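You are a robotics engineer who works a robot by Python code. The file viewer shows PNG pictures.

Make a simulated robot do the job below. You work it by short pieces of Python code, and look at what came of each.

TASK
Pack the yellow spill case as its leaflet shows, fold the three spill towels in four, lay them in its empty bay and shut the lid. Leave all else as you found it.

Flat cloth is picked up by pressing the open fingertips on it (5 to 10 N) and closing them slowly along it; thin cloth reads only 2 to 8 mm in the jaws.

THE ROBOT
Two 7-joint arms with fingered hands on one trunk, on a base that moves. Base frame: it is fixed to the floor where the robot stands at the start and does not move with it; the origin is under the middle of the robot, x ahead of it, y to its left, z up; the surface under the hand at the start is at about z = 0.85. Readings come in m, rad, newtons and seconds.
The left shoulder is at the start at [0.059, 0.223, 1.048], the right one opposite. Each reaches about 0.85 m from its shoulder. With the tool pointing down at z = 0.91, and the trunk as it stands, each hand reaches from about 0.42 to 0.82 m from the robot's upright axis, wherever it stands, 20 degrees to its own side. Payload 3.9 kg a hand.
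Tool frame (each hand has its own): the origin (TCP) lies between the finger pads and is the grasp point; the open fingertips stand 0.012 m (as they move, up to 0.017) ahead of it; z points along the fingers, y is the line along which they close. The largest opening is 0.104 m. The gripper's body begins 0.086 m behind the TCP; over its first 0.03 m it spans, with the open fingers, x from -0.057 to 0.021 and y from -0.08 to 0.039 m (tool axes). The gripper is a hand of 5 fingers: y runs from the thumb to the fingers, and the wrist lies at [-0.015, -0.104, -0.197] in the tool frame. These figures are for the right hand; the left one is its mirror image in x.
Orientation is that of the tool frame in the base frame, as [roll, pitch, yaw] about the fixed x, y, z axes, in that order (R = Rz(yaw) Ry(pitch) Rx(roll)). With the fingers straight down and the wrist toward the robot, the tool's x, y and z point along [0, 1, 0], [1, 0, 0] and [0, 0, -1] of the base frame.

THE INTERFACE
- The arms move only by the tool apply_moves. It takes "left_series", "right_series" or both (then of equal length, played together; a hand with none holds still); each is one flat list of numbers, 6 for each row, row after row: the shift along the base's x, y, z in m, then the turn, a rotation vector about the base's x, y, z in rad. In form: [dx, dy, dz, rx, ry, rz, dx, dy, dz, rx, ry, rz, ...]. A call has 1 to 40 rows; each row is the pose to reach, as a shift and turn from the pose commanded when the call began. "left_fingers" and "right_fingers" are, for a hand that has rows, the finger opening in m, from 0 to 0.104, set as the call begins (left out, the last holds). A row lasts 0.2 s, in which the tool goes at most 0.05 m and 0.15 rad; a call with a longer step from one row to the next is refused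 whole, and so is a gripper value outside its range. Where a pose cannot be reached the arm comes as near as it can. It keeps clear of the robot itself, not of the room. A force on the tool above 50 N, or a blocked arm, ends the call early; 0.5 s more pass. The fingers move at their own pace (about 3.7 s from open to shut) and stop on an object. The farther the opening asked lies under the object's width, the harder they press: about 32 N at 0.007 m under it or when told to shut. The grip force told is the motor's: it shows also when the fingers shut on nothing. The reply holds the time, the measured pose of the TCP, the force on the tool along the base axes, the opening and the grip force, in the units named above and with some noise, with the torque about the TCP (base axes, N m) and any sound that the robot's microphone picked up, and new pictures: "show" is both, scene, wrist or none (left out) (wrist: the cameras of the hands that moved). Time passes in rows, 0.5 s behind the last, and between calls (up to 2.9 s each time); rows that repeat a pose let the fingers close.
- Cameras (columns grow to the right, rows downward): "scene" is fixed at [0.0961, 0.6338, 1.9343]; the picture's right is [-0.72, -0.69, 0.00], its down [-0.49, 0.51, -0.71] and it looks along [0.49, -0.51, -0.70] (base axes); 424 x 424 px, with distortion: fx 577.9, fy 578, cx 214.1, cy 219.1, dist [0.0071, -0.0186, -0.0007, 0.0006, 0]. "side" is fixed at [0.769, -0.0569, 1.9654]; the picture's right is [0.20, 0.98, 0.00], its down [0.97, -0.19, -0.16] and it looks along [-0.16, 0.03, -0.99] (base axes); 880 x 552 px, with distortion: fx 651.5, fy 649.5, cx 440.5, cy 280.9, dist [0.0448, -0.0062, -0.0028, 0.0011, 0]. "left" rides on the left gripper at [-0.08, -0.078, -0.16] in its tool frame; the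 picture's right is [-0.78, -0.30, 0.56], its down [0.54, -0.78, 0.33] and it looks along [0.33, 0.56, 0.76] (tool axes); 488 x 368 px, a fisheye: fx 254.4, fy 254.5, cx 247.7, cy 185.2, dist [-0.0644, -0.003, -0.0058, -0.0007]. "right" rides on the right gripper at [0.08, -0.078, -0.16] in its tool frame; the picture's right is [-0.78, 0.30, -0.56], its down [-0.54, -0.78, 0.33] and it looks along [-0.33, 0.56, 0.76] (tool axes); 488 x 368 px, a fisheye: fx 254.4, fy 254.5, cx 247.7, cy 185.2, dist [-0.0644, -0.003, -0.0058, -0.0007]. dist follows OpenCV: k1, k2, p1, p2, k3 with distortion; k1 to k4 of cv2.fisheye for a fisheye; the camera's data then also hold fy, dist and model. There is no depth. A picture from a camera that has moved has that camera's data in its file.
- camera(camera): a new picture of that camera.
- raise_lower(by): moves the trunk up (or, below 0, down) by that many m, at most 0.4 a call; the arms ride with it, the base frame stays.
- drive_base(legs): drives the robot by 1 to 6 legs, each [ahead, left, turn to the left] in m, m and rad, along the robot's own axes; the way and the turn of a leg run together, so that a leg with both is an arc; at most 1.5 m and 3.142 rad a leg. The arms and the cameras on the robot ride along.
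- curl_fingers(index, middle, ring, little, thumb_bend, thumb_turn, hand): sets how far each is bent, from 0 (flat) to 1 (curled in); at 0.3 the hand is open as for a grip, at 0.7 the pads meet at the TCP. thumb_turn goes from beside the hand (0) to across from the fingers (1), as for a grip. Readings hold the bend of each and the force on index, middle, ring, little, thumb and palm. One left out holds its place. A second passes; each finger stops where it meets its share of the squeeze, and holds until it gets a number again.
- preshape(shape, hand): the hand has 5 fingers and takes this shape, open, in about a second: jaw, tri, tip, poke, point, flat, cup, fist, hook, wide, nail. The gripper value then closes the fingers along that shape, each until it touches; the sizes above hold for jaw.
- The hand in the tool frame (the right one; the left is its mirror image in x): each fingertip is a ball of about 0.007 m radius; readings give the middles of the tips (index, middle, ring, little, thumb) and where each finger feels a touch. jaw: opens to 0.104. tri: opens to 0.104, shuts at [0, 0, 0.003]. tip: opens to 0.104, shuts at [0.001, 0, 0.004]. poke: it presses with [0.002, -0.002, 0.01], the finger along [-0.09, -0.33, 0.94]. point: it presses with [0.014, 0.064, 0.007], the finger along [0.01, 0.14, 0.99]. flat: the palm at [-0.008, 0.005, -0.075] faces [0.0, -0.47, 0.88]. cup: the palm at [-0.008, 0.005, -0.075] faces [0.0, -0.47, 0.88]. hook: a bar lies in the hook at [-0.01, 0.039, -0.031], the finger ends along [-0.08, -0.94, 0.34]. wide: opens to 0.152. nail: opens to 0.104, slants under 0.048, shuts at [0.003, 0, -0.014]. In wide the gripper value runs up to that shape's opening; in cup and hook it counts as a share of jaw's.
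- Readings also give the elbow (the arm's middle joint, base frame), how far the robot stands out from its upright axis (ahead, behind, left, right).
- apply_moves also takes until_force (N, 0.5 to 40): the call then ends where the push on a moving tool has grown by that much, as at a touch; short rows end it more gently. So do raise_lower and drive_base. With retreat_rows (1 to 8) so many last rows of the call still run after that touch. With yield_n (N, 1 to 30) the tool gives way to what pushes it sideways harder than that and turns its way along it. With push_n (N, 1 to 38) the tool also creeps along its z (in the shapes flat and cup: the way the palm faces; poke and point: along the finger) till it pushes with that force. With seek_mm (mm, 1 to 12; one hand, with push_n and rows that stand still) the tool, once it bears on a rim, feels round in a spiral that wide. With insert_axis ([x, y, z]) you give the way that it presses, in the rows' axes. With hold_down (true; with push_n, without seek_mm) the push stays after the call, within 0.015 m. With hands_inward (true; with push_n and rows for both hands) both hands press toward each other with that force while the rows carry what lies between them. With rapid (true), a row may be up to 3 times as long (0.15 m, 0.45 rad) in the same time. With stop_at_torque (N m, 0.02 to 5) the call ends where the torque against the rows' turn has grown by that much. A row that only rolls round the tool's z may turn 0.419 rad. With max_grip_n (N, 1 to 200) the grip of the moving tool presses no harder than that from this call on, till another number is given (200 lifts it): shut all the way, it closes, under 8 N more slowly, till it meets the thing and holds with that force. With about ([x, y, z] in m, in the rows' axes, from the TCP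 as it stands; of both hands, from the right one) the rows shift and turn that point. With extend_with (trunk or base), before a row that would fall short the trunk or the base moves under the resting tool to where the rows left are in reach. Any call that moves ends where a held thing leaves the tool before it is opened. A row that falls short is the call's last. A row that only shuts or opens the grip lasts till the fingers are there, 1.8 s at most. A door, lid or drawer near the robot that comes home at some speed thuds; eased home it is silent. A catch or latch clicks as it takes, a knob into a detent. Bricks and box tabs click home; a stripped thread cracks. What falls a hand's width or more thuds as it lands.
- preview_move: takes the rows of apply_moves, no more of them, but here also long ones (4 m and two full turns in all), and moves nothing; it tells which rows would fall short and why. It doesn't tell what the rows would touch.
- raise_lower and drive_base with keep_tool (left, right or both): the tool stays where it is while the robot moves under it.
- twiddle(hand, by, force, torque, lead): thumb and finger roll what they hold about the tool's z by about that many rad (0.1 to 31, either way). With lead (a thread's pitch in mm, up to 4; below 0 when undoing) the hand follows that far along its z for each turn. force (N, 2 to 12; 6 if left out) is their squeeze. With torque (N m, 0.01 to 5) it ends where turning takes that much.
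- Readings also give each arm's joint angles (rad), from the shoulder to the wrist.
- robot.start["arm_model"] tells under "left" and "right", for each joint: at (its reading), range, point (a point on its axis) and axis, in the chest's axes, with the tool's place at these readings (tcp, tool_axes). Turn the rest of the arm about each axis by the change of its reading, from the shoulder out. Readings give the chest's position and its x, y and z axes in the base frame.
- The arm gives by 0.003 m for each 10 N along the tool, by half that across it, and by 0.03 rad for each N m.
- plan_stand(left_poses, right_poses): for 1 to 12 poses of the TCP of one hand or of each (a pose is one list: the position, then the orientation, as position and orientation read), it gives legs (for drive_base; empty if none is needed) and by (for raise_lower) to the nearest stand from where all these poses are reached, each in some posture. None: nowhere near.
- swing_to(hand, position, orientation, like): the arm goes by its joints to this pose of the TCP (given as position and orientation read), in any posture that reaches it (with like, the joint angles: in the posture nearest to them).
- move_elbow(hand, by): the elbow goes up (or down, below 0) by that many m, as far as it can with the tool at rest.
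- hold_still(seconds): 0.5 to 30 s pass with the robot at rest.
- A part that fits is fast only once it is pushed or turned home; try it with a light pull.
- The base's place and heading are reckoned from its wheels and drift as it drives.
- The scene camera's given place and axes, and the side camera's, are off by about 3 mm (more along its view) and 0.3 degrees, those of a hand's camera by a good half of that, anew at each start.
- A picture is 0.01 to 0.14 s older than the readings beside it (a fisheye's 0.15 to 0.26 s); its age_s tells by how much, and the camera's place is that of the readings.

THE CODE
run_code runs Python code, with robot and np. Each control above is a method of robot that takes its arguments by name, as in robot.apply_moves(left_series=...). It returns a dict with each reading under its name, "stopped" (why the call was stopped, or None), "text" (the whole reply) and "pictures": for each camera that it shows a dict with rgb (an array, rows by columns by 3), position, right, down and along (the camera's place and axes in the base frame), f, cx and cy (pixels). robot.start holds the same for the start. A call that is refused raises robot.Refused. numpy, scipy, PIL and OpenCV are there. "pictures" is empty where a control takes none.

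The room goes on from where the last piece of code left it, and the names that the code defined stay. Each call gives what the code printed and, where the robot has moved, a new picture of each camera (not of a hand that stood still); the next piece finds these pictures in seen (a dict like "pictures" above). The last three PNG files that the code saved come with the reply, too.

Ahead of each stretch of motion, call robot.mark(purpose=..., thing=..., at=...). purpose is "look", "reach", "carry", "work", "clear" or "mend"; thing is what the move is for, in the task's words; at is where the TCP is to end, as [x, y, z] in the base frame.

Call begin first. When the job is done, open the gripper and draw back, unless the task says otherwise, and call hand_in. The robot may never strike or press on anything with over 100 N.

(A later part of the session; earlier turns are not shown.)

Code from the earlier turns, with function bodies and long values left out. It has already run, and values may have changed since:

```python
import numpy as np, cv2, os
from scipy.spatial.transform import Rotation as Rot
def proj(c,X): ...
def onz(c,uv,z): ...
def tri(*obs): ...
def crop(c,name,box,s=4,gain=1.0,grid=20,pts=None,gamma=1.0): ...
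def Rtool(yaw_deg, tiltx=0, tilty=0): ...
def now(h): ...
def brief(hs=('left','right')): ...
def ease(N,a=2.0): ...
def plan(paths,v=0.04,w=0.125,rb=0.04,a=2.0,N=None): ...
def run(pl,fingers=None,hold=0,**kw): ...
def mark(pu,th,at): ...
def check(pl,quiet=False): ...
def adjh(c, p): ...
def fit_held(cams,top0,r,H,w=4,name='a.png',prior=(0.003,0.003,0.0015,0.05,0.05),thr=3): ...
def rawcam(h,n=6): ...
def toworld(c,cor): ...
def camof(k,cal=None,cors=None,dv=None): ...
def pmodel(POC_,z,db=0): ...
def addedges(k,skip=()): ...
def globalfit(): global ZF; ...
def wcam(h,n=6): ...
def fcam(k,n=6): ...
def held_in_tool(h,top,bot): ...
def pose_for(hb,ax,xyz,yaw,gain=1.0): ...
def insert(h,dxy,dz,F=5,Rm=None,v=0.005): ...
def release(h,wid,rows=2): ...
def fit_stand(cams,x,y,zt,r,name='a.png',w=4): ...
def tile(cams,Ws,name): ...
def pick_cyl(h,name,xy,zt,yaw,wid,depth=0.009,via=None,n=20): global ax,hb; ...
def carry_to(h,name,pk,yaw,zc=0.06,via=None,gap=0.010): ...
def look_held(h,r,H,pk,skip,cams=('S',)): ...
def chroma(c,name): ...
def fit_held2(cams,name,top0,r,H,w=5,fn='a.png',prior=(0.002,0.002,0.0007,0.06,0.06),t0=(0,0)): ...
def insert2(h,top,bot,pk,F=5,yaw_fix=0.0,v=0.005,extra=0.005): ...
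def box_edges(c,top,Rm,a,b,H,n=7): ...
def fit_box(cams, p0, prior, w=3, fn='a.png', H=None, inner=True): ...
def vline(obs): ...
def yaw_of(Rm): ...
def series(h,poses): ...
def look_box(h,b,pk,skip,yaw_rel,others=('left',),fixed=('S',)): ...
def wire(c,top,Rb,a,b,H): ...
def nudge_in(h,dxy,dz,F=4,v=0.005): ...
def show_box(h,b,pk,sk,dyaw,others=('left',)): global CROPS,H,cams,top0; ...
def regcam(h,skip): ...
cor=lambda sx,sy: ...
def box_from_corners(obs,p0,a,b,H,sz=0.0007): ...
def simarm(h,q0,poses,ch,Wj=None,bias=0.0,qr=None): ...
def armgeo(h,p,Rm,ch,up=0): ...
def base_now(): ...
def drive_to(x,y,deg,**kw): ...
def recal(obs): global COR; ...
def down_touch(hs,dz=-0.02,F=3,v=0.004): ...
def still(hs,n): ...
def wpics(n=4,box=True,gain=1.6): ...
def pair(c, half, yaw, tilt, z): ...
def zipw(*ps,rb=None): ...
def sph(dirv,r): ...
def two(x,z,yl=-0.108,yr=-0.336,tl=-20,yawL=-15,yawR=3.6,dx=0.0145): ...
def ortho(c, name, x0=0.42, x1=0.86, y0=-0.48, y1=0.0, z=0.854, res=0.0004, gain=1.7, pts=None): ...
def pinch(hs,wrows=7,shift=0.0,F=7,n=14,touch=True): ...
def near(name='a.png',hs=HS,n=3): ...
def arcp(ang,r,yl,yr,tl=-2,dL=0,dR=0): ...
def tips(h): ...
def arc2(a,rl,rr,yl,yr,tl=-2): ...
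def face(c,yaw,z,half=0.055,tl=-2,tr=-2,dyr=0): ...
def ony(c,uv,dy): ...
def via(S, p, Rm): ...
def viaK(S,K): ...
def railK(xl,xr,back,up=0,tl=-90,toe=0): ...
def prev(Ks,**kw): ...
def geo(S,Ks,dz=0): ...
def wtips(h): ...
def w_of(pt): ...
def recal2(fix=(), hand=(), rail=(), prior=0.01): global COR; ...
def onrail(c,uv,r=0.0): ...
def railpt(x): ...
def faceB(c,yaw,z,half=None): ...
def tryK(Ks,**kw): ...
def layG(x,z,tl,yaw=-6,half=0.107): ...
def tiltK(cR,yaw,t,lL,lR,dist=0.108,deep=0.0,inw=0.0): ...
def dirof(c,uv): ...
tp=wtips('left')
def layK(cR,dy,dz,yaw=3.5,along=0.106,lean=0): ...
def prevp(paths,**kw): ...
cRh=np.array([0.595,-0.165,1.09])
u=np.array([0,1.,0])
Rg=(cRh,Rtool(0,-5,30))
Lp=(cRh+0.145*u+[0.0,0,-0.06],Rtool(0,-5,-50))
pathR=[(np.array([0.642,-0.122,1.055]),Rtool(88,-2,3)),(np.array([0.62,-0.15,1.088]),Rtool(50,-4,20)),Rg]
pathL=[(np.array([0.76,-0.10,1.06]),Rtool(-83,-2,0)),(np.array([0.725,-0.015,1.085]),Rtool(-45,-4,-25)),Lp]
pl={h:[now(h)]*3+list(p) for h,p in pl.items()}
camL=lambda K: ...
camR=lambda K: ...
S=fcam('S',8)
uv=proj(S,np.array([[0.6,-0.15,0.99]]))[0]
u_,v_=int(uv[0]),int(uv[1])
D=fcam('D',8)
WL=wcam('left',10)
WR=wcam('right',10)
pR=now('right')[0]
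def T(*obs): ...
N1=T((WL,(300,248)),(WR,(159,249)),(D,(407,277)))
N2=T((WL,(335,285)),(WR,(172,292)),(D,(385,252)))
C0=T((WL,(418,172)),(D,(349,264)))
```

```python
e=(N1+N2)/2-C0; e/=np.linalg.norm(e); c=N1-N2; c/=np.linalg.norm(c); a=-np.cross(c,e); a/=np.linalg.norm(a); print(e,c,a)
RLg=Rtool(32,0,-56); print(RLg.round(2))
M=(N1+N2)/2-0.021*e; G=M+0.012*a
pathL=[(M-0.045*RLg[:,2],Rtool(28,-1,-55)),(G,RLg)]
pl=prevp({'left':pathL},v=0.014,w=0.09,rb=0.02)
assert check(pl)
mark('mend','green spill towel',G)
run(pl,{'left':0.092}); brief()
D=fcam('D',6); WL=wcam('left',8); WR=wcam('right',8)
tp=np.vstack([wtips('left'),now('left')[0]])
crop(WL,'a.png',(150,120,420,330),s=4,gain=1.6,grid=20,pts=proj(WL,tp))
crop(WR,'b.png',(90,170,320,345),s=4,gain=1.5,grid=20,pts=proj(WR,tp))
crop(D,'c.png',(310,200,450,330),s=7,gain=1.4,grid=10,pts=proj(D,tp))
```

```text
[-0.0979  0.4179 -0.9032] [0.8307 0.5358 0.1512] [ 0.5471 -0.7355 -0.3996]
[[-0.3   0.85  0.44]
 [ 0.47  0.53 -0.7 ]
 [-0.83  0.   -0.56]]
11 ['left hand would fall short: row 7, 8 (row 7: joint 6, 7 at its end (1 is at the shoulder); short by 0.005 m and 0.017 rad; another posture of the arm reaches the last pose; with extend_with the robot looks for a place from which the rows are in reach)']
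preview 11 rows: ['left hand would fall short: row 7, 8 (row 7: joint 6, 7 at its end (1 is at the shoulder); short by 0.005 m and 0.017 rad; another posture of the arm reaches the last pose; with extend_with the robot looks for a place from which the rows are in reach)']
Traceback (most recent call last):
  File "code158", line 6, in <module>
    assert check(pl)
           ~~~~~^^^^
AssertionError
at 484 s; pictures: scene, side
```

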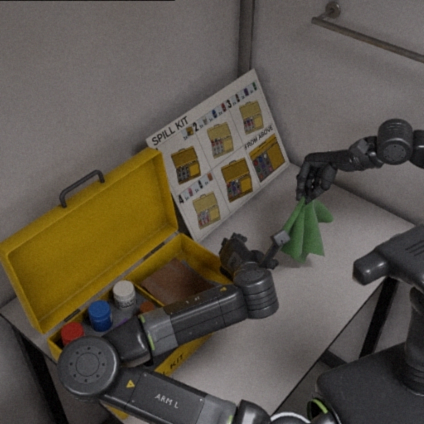

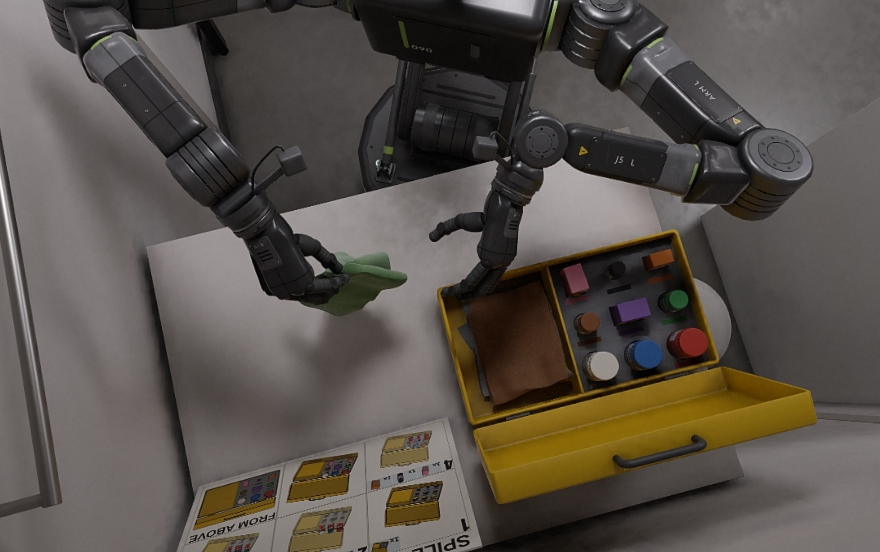

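```python
th=-22; Rz=Rot.from_euler('z',th,degrees=True).as_matrix(); pR,RR=now('right')
rot=lambda P:pR+Rz@(P-pR)
G2=rot(G); M2=rot(M); RLg=Rtool(32+th,0,-56)
ss=ease(8,2.0); plR=[(pR,Rot.from_euler('z',th*s,degrees=True).as_matrix()@RR) for s in ss]
plL=plan({'left':[(M2-0.04*RLg[:,2],Rtool(32+th,-1,-55)),(G2,RLg)]},v=0.012,w=0.09,rb=0.02,N=12)['left']
pl={'left':plL,'right':plR+[plR[-1]]*(len(plL)-len(plR))}
print(G2,[p[0].round(3) for p in plL])
assert check(pl)
mark('mend','green spill towel',G2)
run(pl,{'left':0.092}); brief()
D=fcam('D',6); WL=wcam('left',8); WR=wcam('right',8)
tp=np.vstack([wtips('left'),now('left')[0]])
crop(WL,'a.png',(150,120,420,330),s=4,gain=1.6,grid=20,pts=proj(WL,tp))
crop(WR,'b.png',(90,170,320,345),s=4,gain=1.5,grid=20,pts=proj(WR,tp))
crop(D,'c.png',(310,210,450,340),s=7,gain=1.4,grid=10,pts=proj(D,tp))
```

```text
[ 0.6027 -0.1064  1.0021] [array([ 0.594, -0.023,  1.031]), array([ 0.594, -0.03 ,  1.03 ]), array([ 0.594, -0.039,  1.03 ]), array([ 0.594, -0.049,  1.03 ]), array([ 0.595, -0.058,  1.028]), array([ 0.595, -0.067,  1.025]), array([ 0.597, -0.075,  1.021]), array([ 0.598, -0.083,  1.017]), array([ 0.6  , -0.091,  1.012]), array([ 0.601, -0.099,  1.007]), array([ 0.602, -0.105,  1.003]), array([ 0.603, -0.106,  1.002])]
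preview 12 rows: ['every row is in reach']
t 487.0 stopped: None
  left [ 0.603  -0.1062  1.0018] yaw 9.8 z [ 0.141 -0.819 -0.556] F [0.1, 0.3, -0.5] w 0.0911 g 0.0 ff [0.1, 0.1, 0.0, 0.0, 0.1, 0.1] 
    q [ 1.91  0.59 -1.56  2.28  0.64 -1.45  2.71] elb [0.607, 0.316, 1.1]
  right [ 0.5949 -0.1654  1.0896] yaw -24.9 z [ 0.269  0.429 -0.862] F [0.1, -0.7, -0.7] w 0.0 g 14.2 ff [0.0, 0.0, 0.0, 0.1, 0.0, 0.0] 
    q [ 2.54  0.72 -1.94  1.9   1.64 -0.85  1.46] elb [0.184, -0.385, 1.234]
  * left joints allow a turn about the tool's z of: [6.283, -0.873]
  * right joints allow a turn about the tool's z of: [2.443, -2.967]
at 487 s; pictures: scene, right, left, side, a.png, b.png, c.png
```

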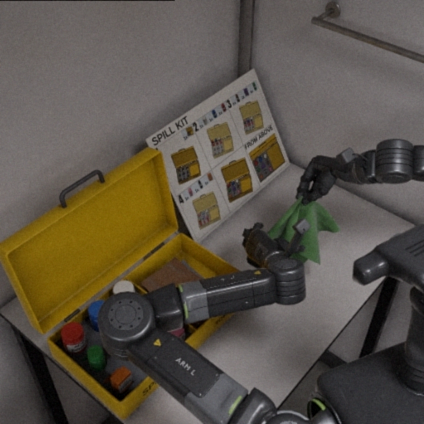

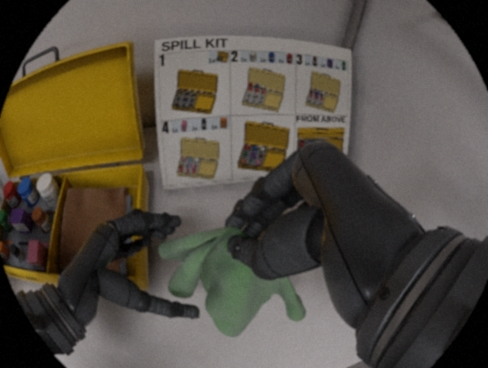

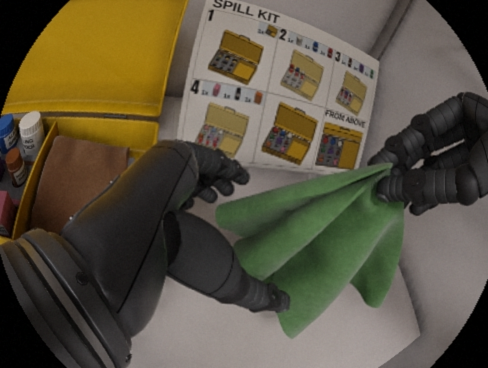

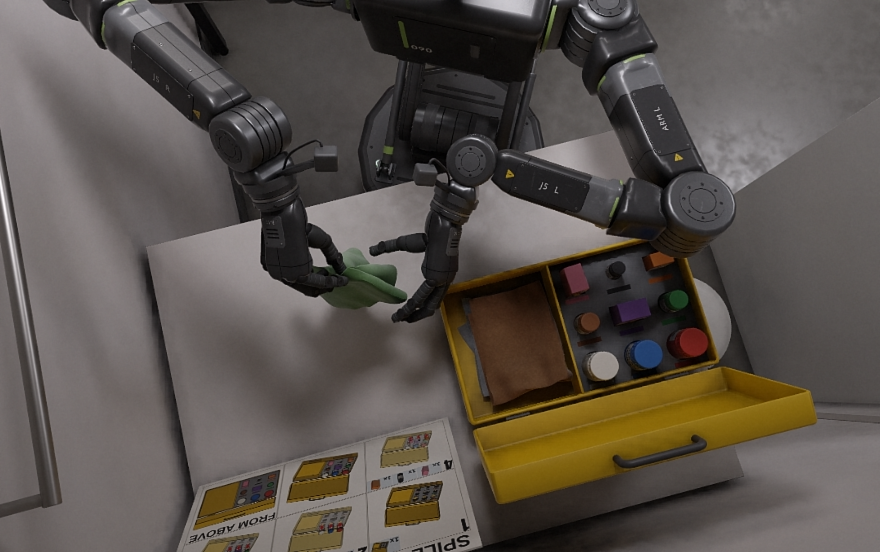

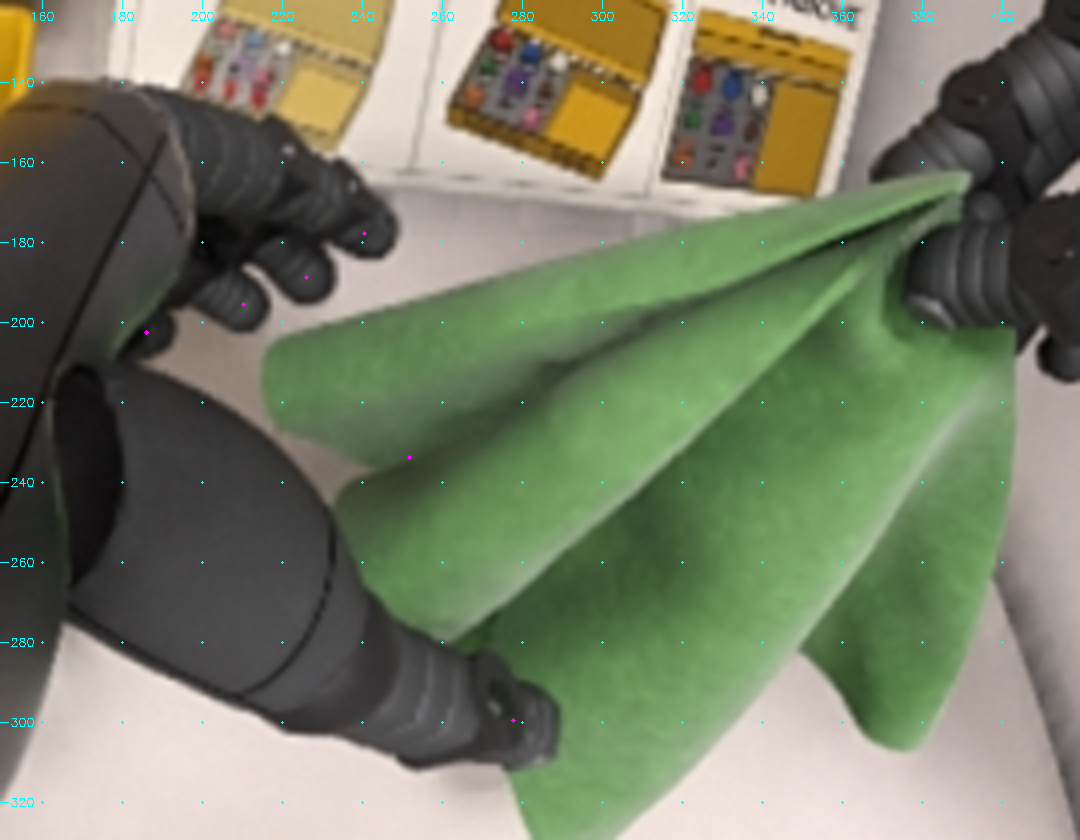

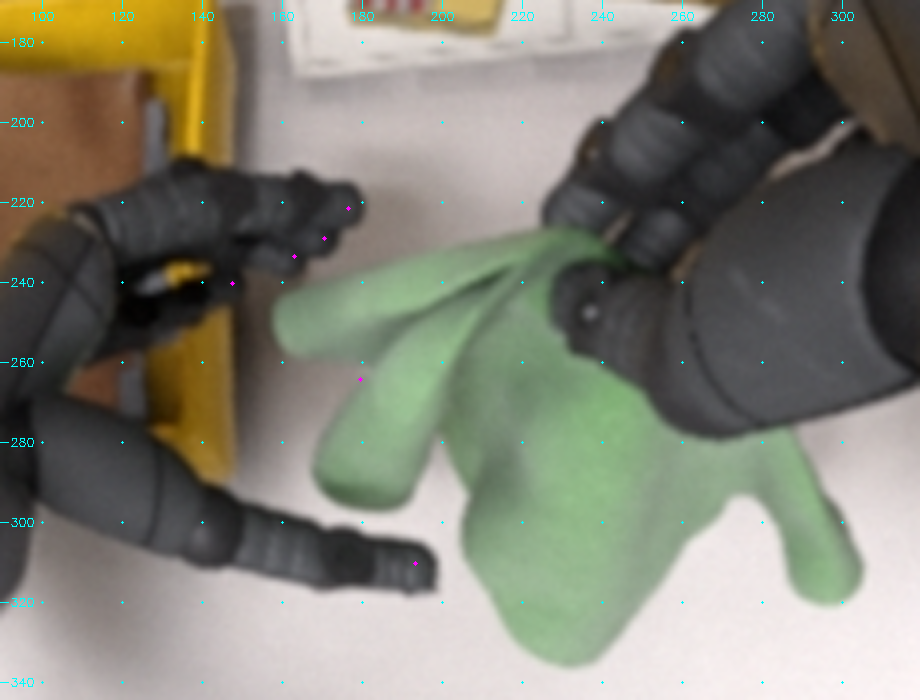

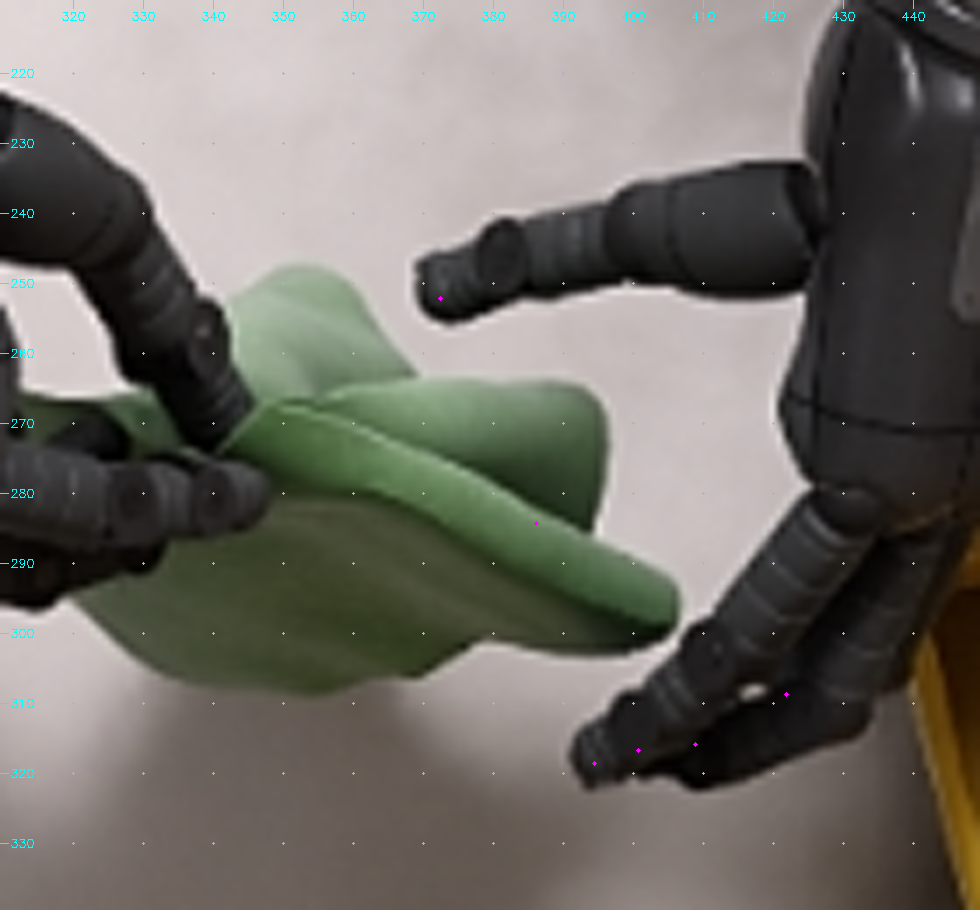

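```python
mark('mend','green spill towel',now('left')[0])
run(still(['left'],13),{'left':0.0},max_grip_n=14); brief()
D=fcam('D',6); WL=wcam('left',8); WR=wcam('right',8)
crop(WL,'a.png',(150,120,420,350),s=4,gain=1.6,grid=20)
crop(WR,'b.png',(90,170,320,345),s=4,gain=1.5,grid=20)
crop(D,'c.png',(310,210,450,340),s=7,gain=1.4,grid=10)
```

```text
t 493.6 stopped: None
  left [ 0.6032 -0.1062  1.0017] yaw 9.8 z [ 0.141 -0.819 -0.556] F [0.0, 0.4, -0.2] w 0.0 g 13.7 ff [0.0, 0.0, 0.0, 0.0, 0.0, 0.0] 
    q [ 1.9   0.59 -1.56  2.28  0.64 -1.44  2.71] elb [0.607, 0.316, 1.099]
  right [ 0.5949 -0.1654  1.0896] yaw -24.9 z [ 0.269  0.429 -0.862] F [0.0, -0.6, -0.9] w 0.0 g 13.7 ff [0.0, 0.0, 0.1, 0.1, 0.0, 0.0] 
    q [ 2.54  0.72 -1.94  1.9   1.64 -0.85  1.46] elb [0.184, -0.385, 1.234]
  * left joints allow a turn about the tool's z of: [6.283, -0.873]
at 494 s; pictures: scene, left, side, a.png, b.png, c.png
```

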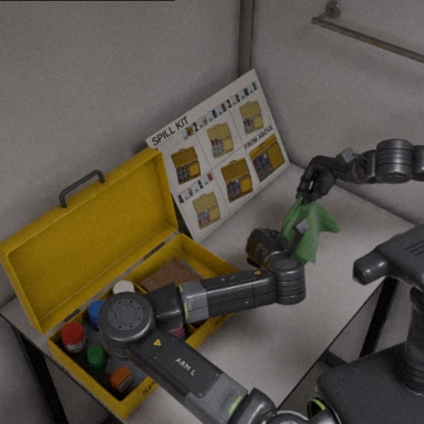

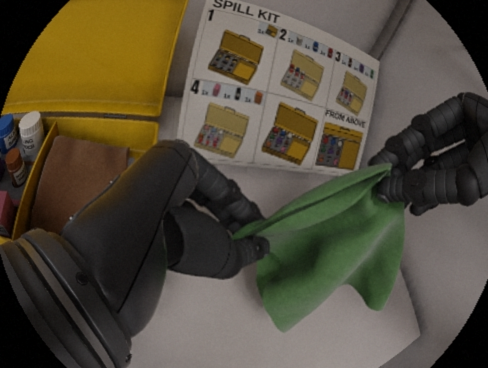

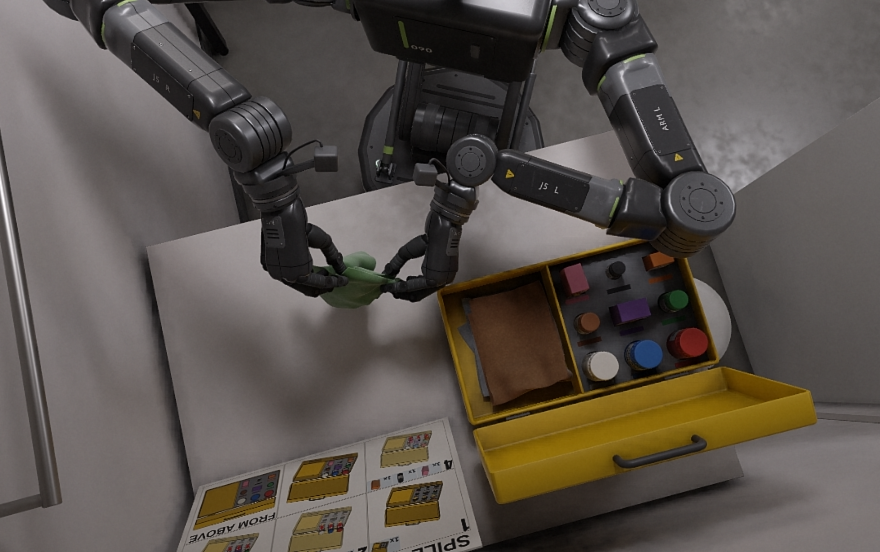

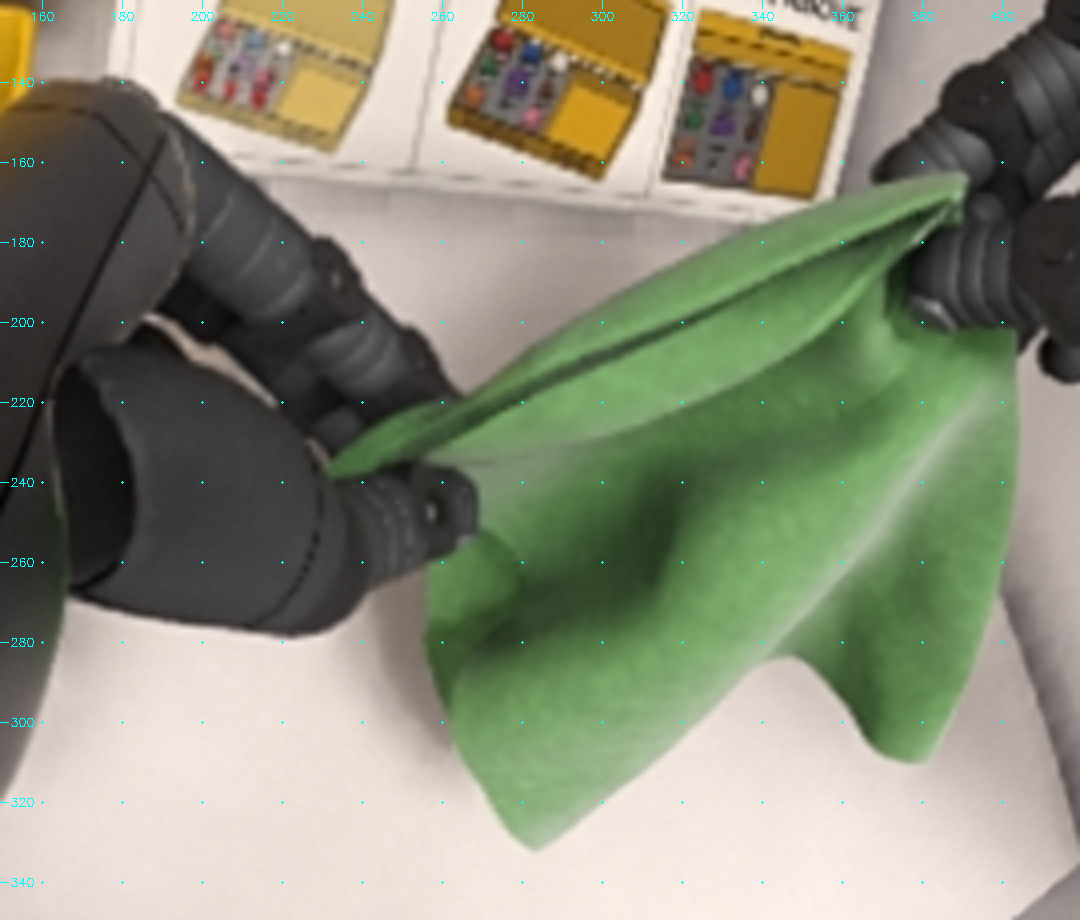

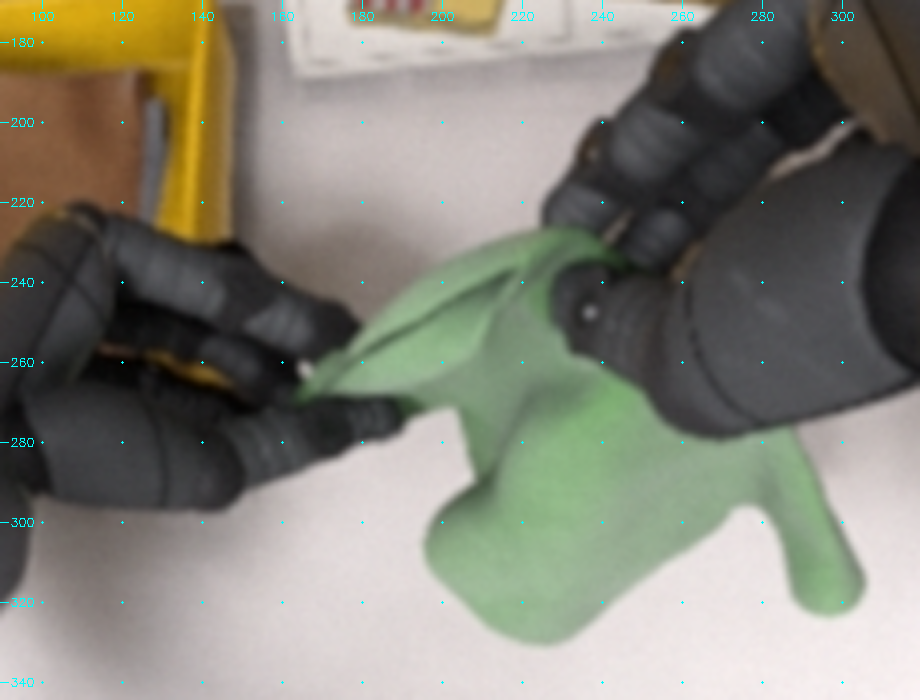

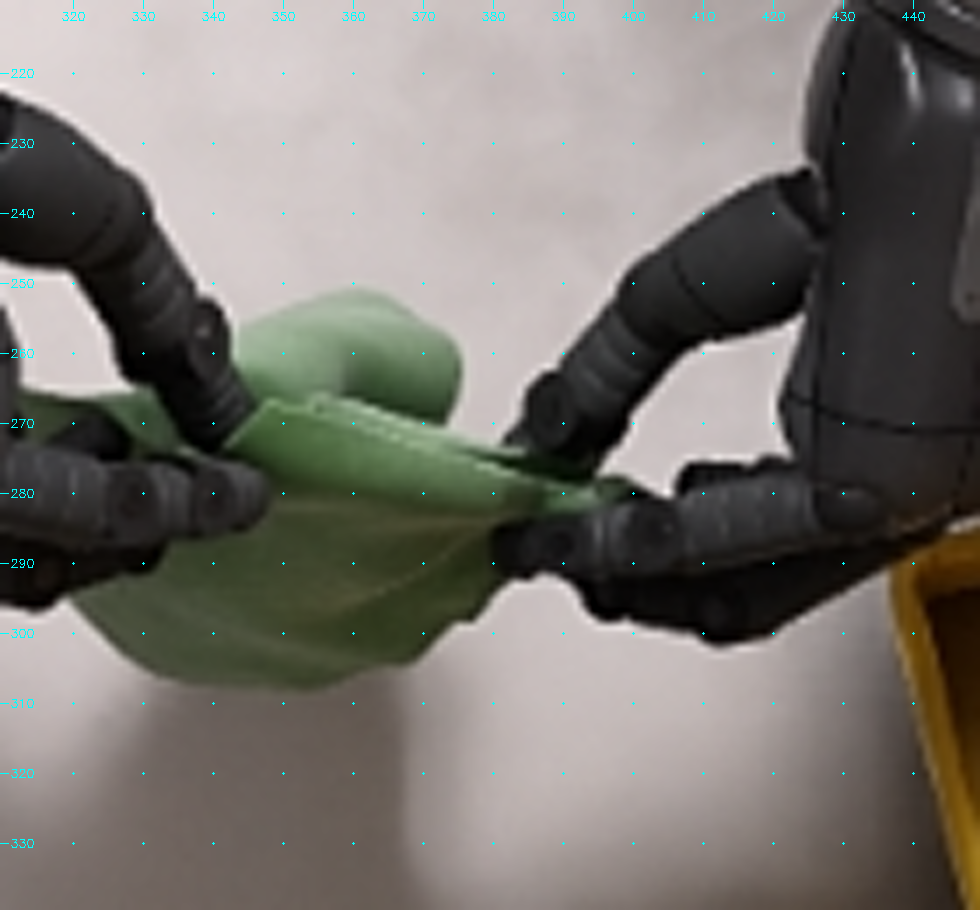

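```python
def sideK(cR,el,yaw,lR,lL,dist=0.105,yR=0,yL=0,tx=0,dx=0):
    cR=np.array(cR,float); u=np.array([-np.sin(np.radians(yaw)),np.cos(np.radians(yaw)),0]); f=np.array([u[1],-u[0],0])
    d=np.cos(np.radians(el))*u+np.sin(np.radians(el))*np.array([0,0,1.])+dx*f/dist; d/=np.linalg.norm(d)
    return {'left':(cR+dist*d,Rtool(yaw+yL,tx,-lL)),'right':(cR,Rtool(yaw+yR,tx,lR))}
B1=sideK((0.592,-0.145,1.08),-35,-4,36,42,yR=-13,yL=11,tx=-3)
B2=sideK((0.586,-0.10,1.06),-12,0,41,25,yR=-9,yL=5,tx=-2)
B3=sideK((0.578,-0.002,1.035),7,3.5,45,10,yR=-5,tx=0)
C=[sideK((0.64,0.003,1.012),7,3.5,42,10,yR=-4,tx=-4,dx=0.003),sideK((0.695,0.006,0.99),4,3.5,38,10,yR=-3,tx=-8,dx=0.008),sideK((0.745,0.010,0.96),0,3.5,32,10,yR=-2,tx=-12,dx=0.012),sideK((0.775,0.012,0.937),-3,3.5,27,10,tx=-14,dx=0.014)]
pl=tryK([B1,B2,B3]+C,v=0.02,w=0.09)
pl=tryK([B1,B2,B3],v=0.022,w=0.09)
print([round(float(np.linalg.norm(a[0]-b[0])),4) for a,b in zip(pl['left'],pl['right'])])
print([round(float(np.linalg.norm(camL(a)-camR(b))),3) for a,b in zip(pl['left'],pl['right'])])
geo(tuple(base_now()),[B1,B2,B3]+C)
```

```text
25 ['every row is in reach']
13 ['every row is in reach']
[0.1051, 0.1021, 0.0978, 0.0917, 0.0868, 0.084, 0.0848, 0.0874, 0.091, 0.0953, 0.1, 0.1038, 0.105]
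[0.147, 0.143, 0.137, 0.129, 0.121, 0.114, 0.108, 0.105, 0.104, 0.103, 0.104, 0.104, 0.104]
 l d=0.386 E=[0.52 0.36 1.11] bend=78 | r d=0.326 E=[ 0.24 -0.44  1.15] bend=58 |
 l d=0.390 E=[0.51 0.38 1.14] bend=89 | r d=0.314 E=[ 0.25 -0.44  1.13] bend=50 |
 l d=0.373 E=[0.48 0.43 1.15] bend=99 | r d=0.301 E=[ 0.33 -0.42  1.12] bend=48 |
 l d=0.397 E=[0.49 0.44 1.14] bend=92 | r d=0.341 E=[ 0.37 -0.4   1.1 ] bend=47 |
 l d=0.423 E=[0.49 0.44 1.12] bend=84 | r d=0.379 E=[ 0.41 -0.37  1.09] bend=47 |
 l d=0.449 E=[0.5  0.43 1.09] bend=76 | r d=0.415 E=[ 0.43 -0.35  1.07] bend=47 |
 l d=0.468 E=[0.51 0.43 1.07] bend=70 | r d=0.441 E=[ 0.45 -0.33  1.06] bend=46 |
at 494 s; pictures: scene, side
```

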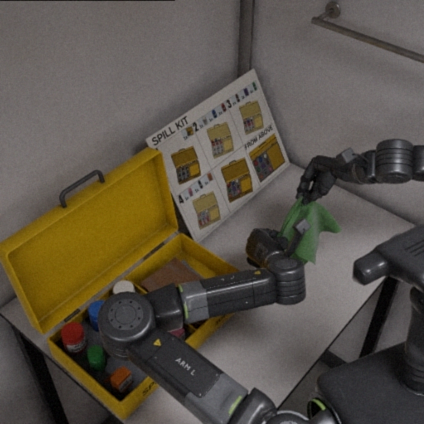

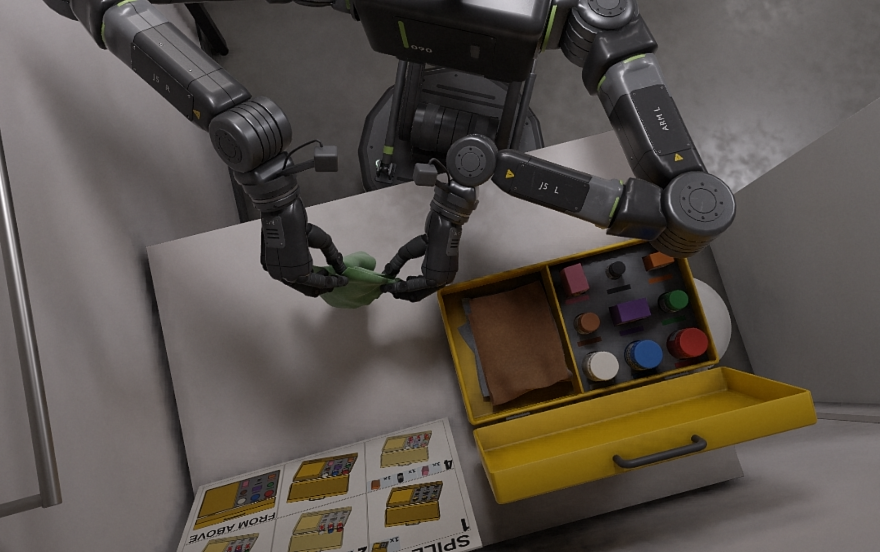

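```python
from scipy.interpolate import PchipInterpolator as PC
def sideP(p): return sideK(p[0:3],p[3],p[4],p[5],p[6],dist=p[7],yR=p[8],yL=p[9],tx=p[10],dx=p[11])
def sidepath(P,T,N,a=2.0):
    f=PC(T,np.array(P,float),axis=0); Ks=[sideP(f(s*T[-1])) for s in ease(N,a)]
    K0=sideP(np.array(P[0],float)); out={}
    for h in K0:   # blend out the small start offset
        p0,R0_=now(h); dp=p0-K0[h][0]; dr=Rot.from_matrix(R0_@K0[h][1].T).as_rotvec()
        out[h]=[(K[h][0]+dp*max(0,1-(i+1)/5),Rot.from_rotvec(dr*max(0,1-(i+1)/5)).as_matrix()@K[h][1]) for i,K in enumerate(Ks)]
        print(h,'start offset',dp.round(4),np.degrees(dr).round(1))
    return out
P0=[0.5949,-0.1654,1.0896,-55.8,-8,30,56,0.106,-14,18,-2.5,0]
P1=[0.590,-0.135,1.078,-28,-3,37,36,0.105,-11,9,-2,0]
P2=[0.583,-0.075,1.056,-5,1,42,18,0.105,-7,3,-1,0]
P3=[0.578,-0.002,1.035,7,3.5,45,10,0.105,-5,0,0,0]
pl=sidepath([P0,P1,P2,P3],[0,1,2,3],15)
print([round(float(np.linalg.norm(a[0]-b[0])),4) for a,b in zip(pl['left'],pl['right'])])
assert check(pl)
mark('carry','green spill towel',[0.775,0.012,0.937])
run(pl,hold=1); brief()
D=fcam('D',6); S=fcam('S',8); WL=wcam('left',8); WR=wcam('right',8)
uv=proj(S,np.array([[0.58,0.05,0.97]]))[0]; u_,v_=int(uv[0]),int(uv[1])
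crop(S,'a.png',(u_-60,v_-55,u_+60,v_+55),s=8,gain=1.7,grid=20)
crop(WL,'b.png',(0,0,488,368),s=2,gain=1.4,grid=40)
crop(WR,'c.png',(0,0,488,368),s=2,gain=1.4,grid=40)
```

```text
left start offset [-0.      0.0002 -0.0002] [-0.4  1.4 -2.3]
right start offset [-0.  0.  0.] [-0.7 -1.9 -1.6]
[0.1062, 0.1058, 0.1055, 0.1052, 0.105, 0.105, 0.105, 0.105, 0.105, 0.105, 0.105, 0.105, 0.105, 0.105, 0.105]
preview 15 rows: ['every row is in reach']
t 497.0 stopped: None
  left [0.5719 0.1025 1.0475] yaw 3.6 z [ 0.009 -0.172 -0.985] F [-0.3, -2.2, -1.2] w 0.0 g 13.6 ff [0.0, 0.0, 0.1, 0.0, 0.0, 0.1] 
    q [ 2.31  0.9  -1.43  2.31  1.57 -1.82  1.88] elb [0.551, 0.4269, 1.176]
  right [ 0.578  -0.0008  1.0353] yaw -1.6 z [ 0.02   0.707 -0.707] F [-0.1, 1.0, 0.5] w 0.0 g 14.1 ff [0.0, 0.0, 0.0, 0.0, 0.1, 0.0] 
    q [ 2.3   0.55 -1.86  1.97  1.71 -0.47  1.4 ] elb [0.259, -0.369, 1.203]
  * left joints allow a turn about the tool's z of: [4.538, -1.92]
  * right joints allow a turn about the tool's z of: [2.618, -3.491]
at 497 s; pictures: scene, right, left, side, a.png, b.png, c.png
```

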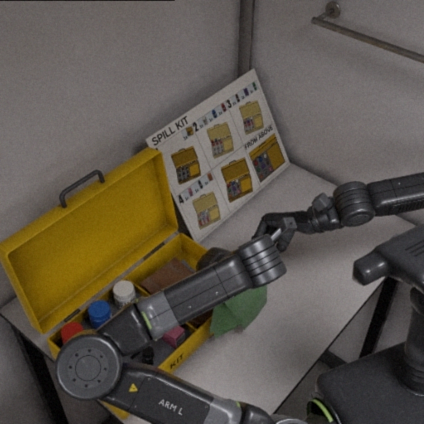

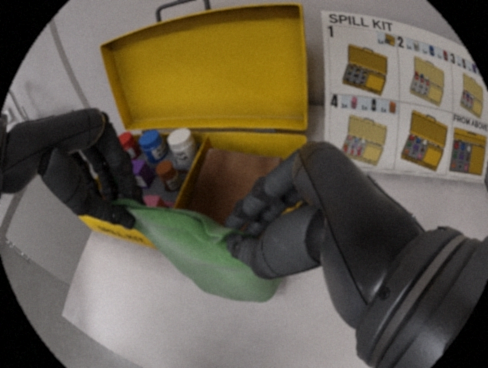

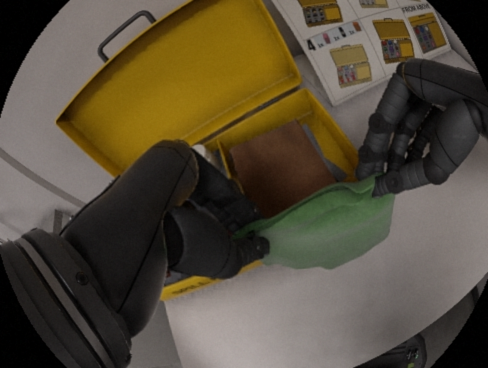

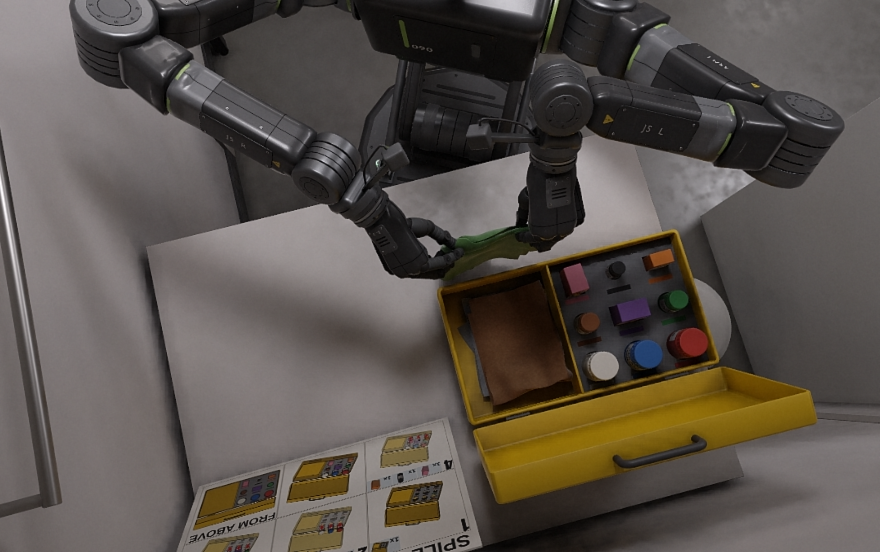

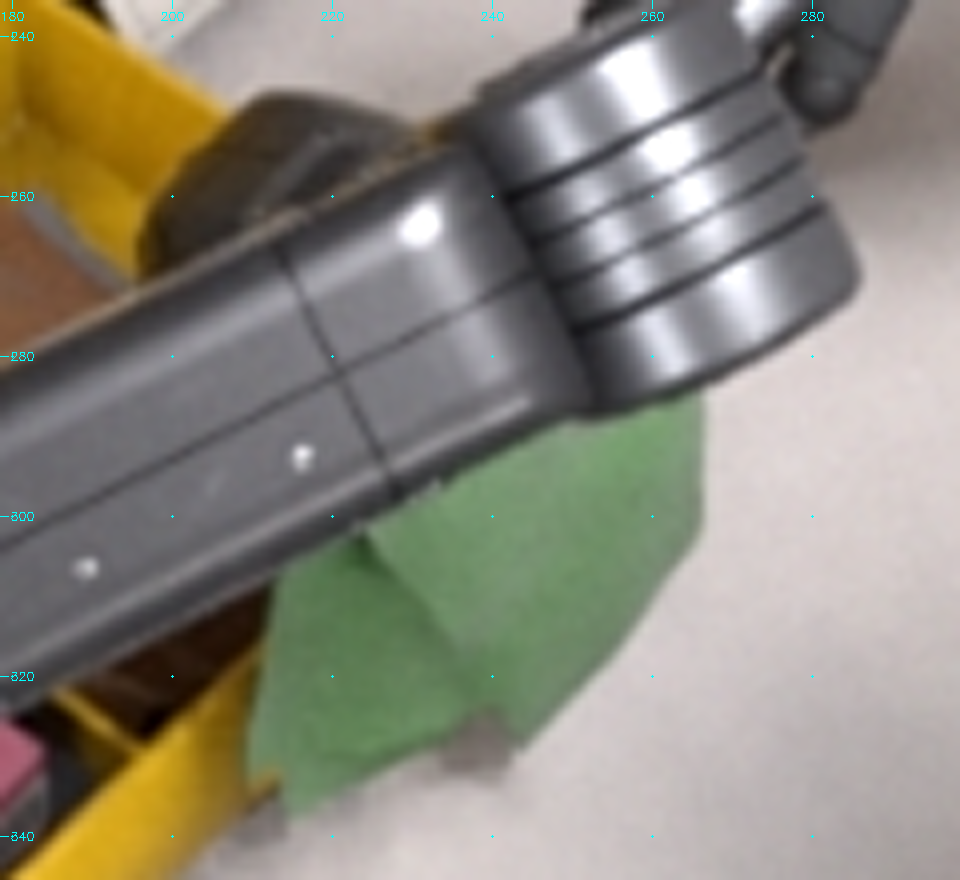

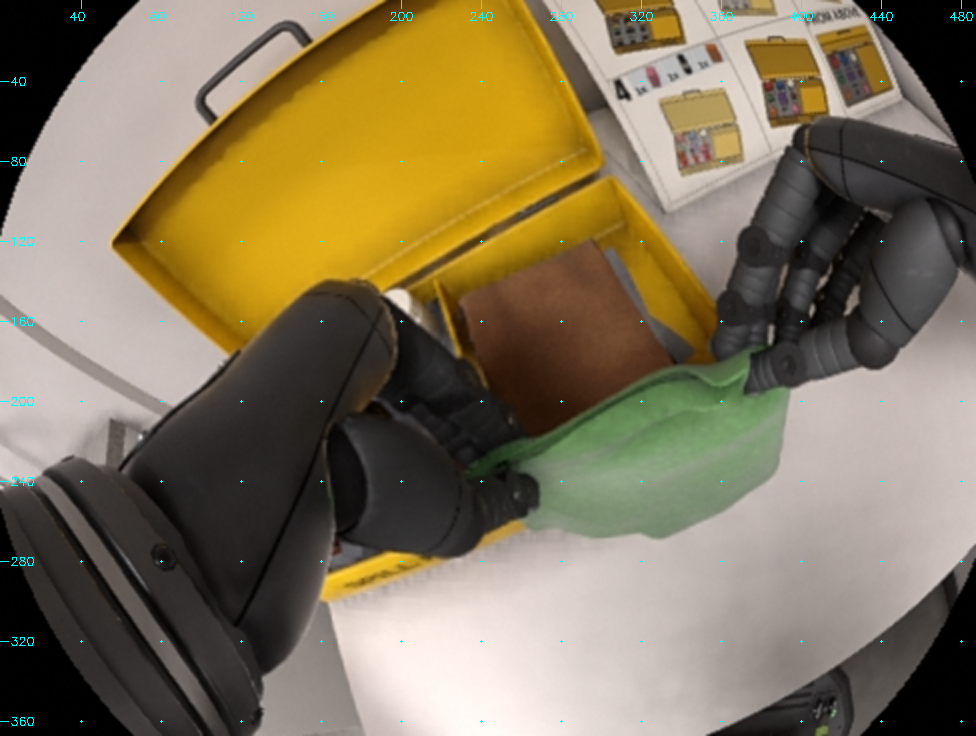

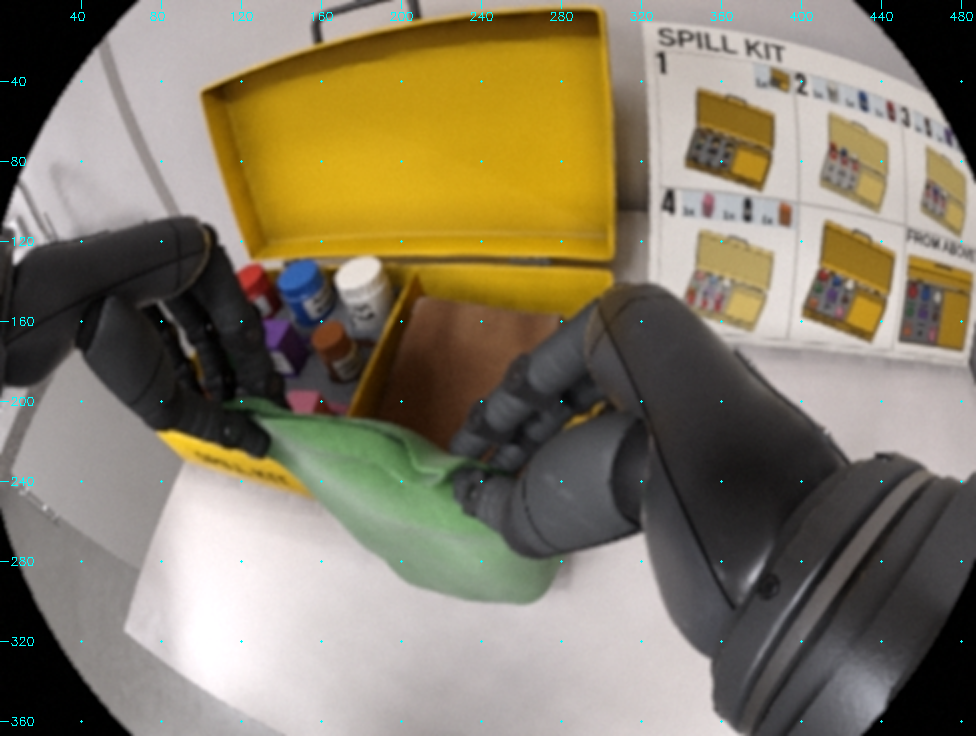

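```python
pR=now('right')[0]
S=fcam('S',14)
crop(S,'a.png',(195,275,280,350),s=11,gain=1.9,grid=10)
crop(WL,'b.png',(220,160,410,290),s=5,gain=1.5,grid=20)
crop(WR,'c.png',(100,185,300,315),s=5,gain=1.4,grid=20)
T((S,(243,329)),(WL,(330,268))); T((S,(243,329)),(WR,(200,288))); T((S,(266,302)),(WL,(388,237)),(WR,(272,300)))
for uv in [(215,337),(209,331)]:
    for z in (0.88,0.89,0.90): print(uv,onz(S,uv,z))
```

```text
[0.5497 0.0681 0.8812] [0.0005, 0.0005] dist 0.171 off [-0.028  0.069 -0.154]
[0.5471 0.0743 0.8925] [0.0027, 0.0027] dist 0.164 off [-0.031  0.075 -0.143]
[ 0.5568 -0.0196  0.8861] [0.0013, 0.0035, 0.0024] dist 0.152 off [-0.021 -0.019 -0.149]
(215, 337) [0.5794 0.1244 0.88  ]
(215, 337) [0.5748 0.1293 0.89  ]
(215, 337) [0.5702 0.1341 0.9   ]
(209, 331) [0.5994 0.1224 0.88  ]
(209, 331) [0.5946 0.1273 0.89  ]
(209, 331) [0.5898 0.1321 0.9   ]
at 497 s; pictures: a.png, b.png, c.png
```

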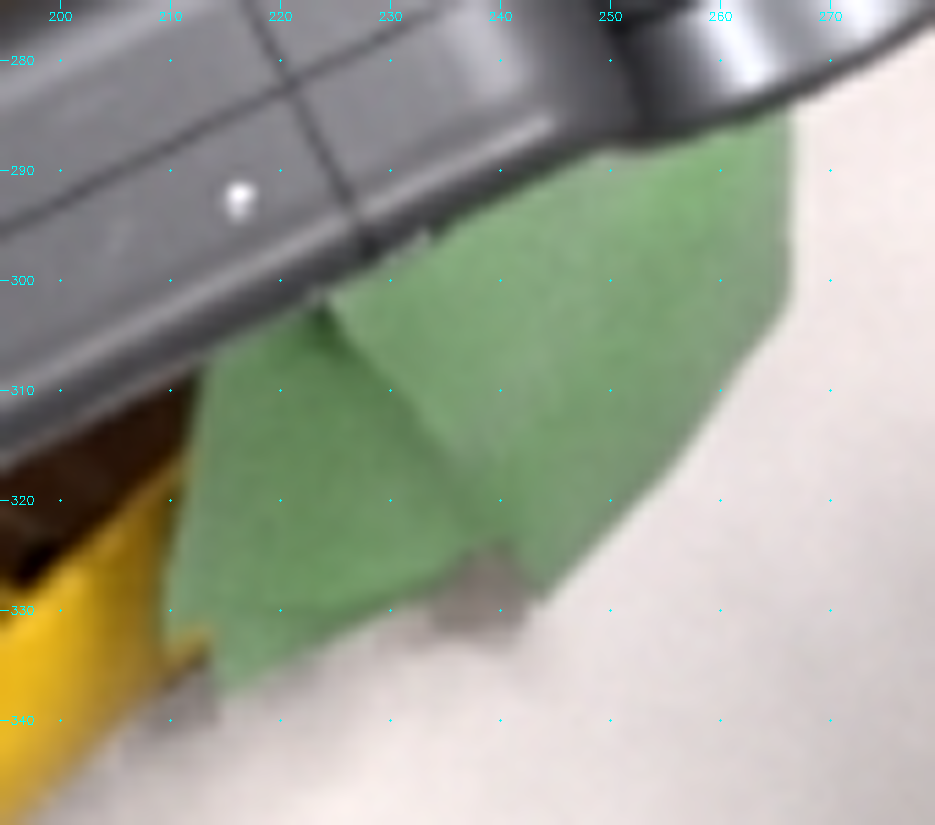

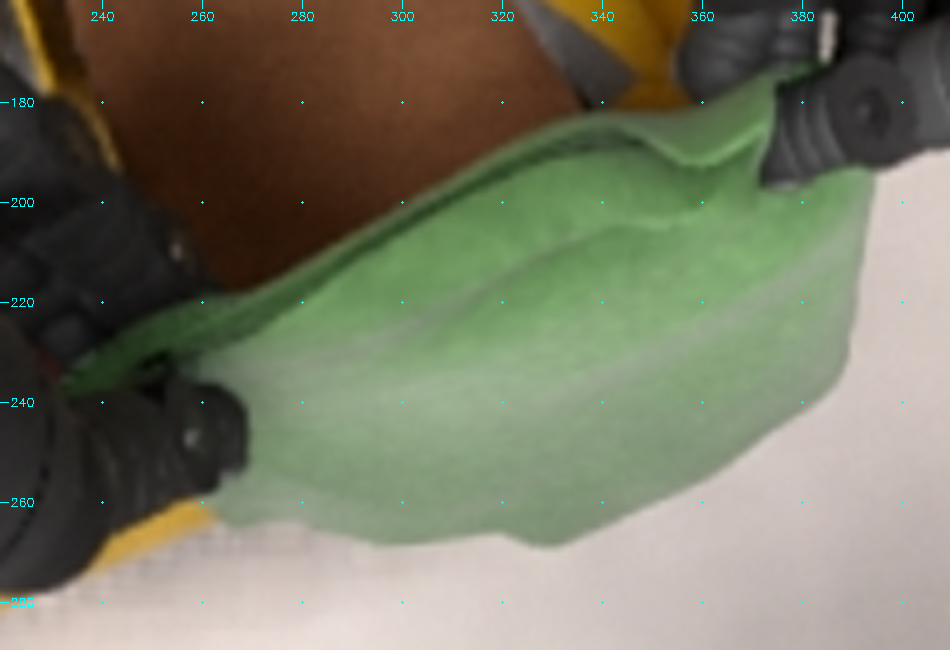

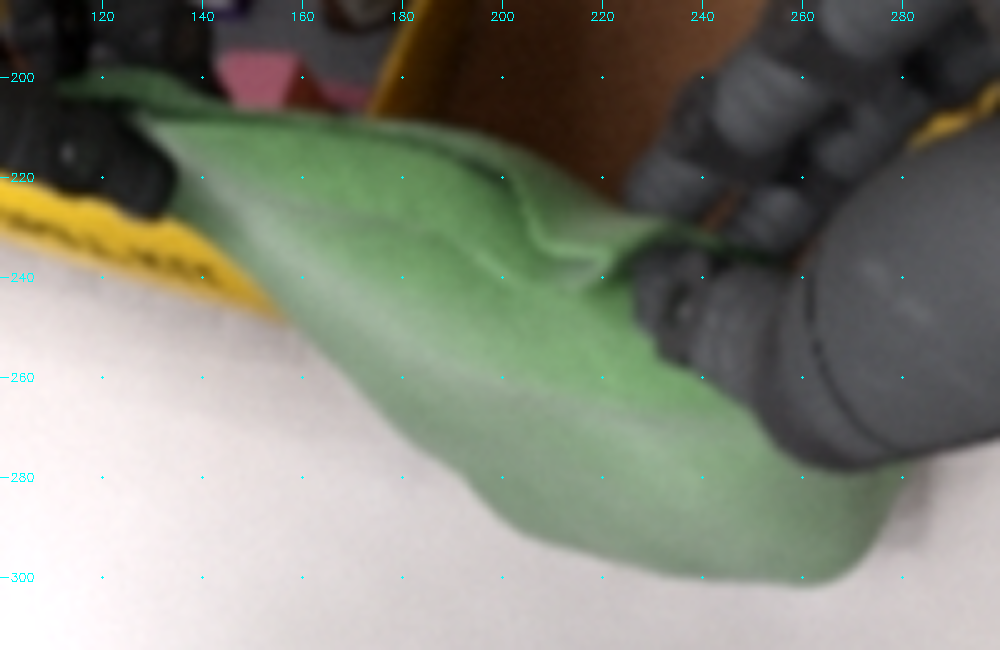

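```python
D=fcam('D',12)
crop(D,'a.png',(425,200,565,300),s=8,gain=2.2,grid=10,gamma=0.85)
ortho(D,'b.png',0.54,0.90,-0.08,0.24,z=0.913,res=0.0004,gain=1.6)
ortho(D,'c.png',0.54,0.90,-0.08,0.24,z=0.88,res=0.0004,gain=2.0)
```

```text
at 497 s; pictures: a.png, b.png, c.png
```

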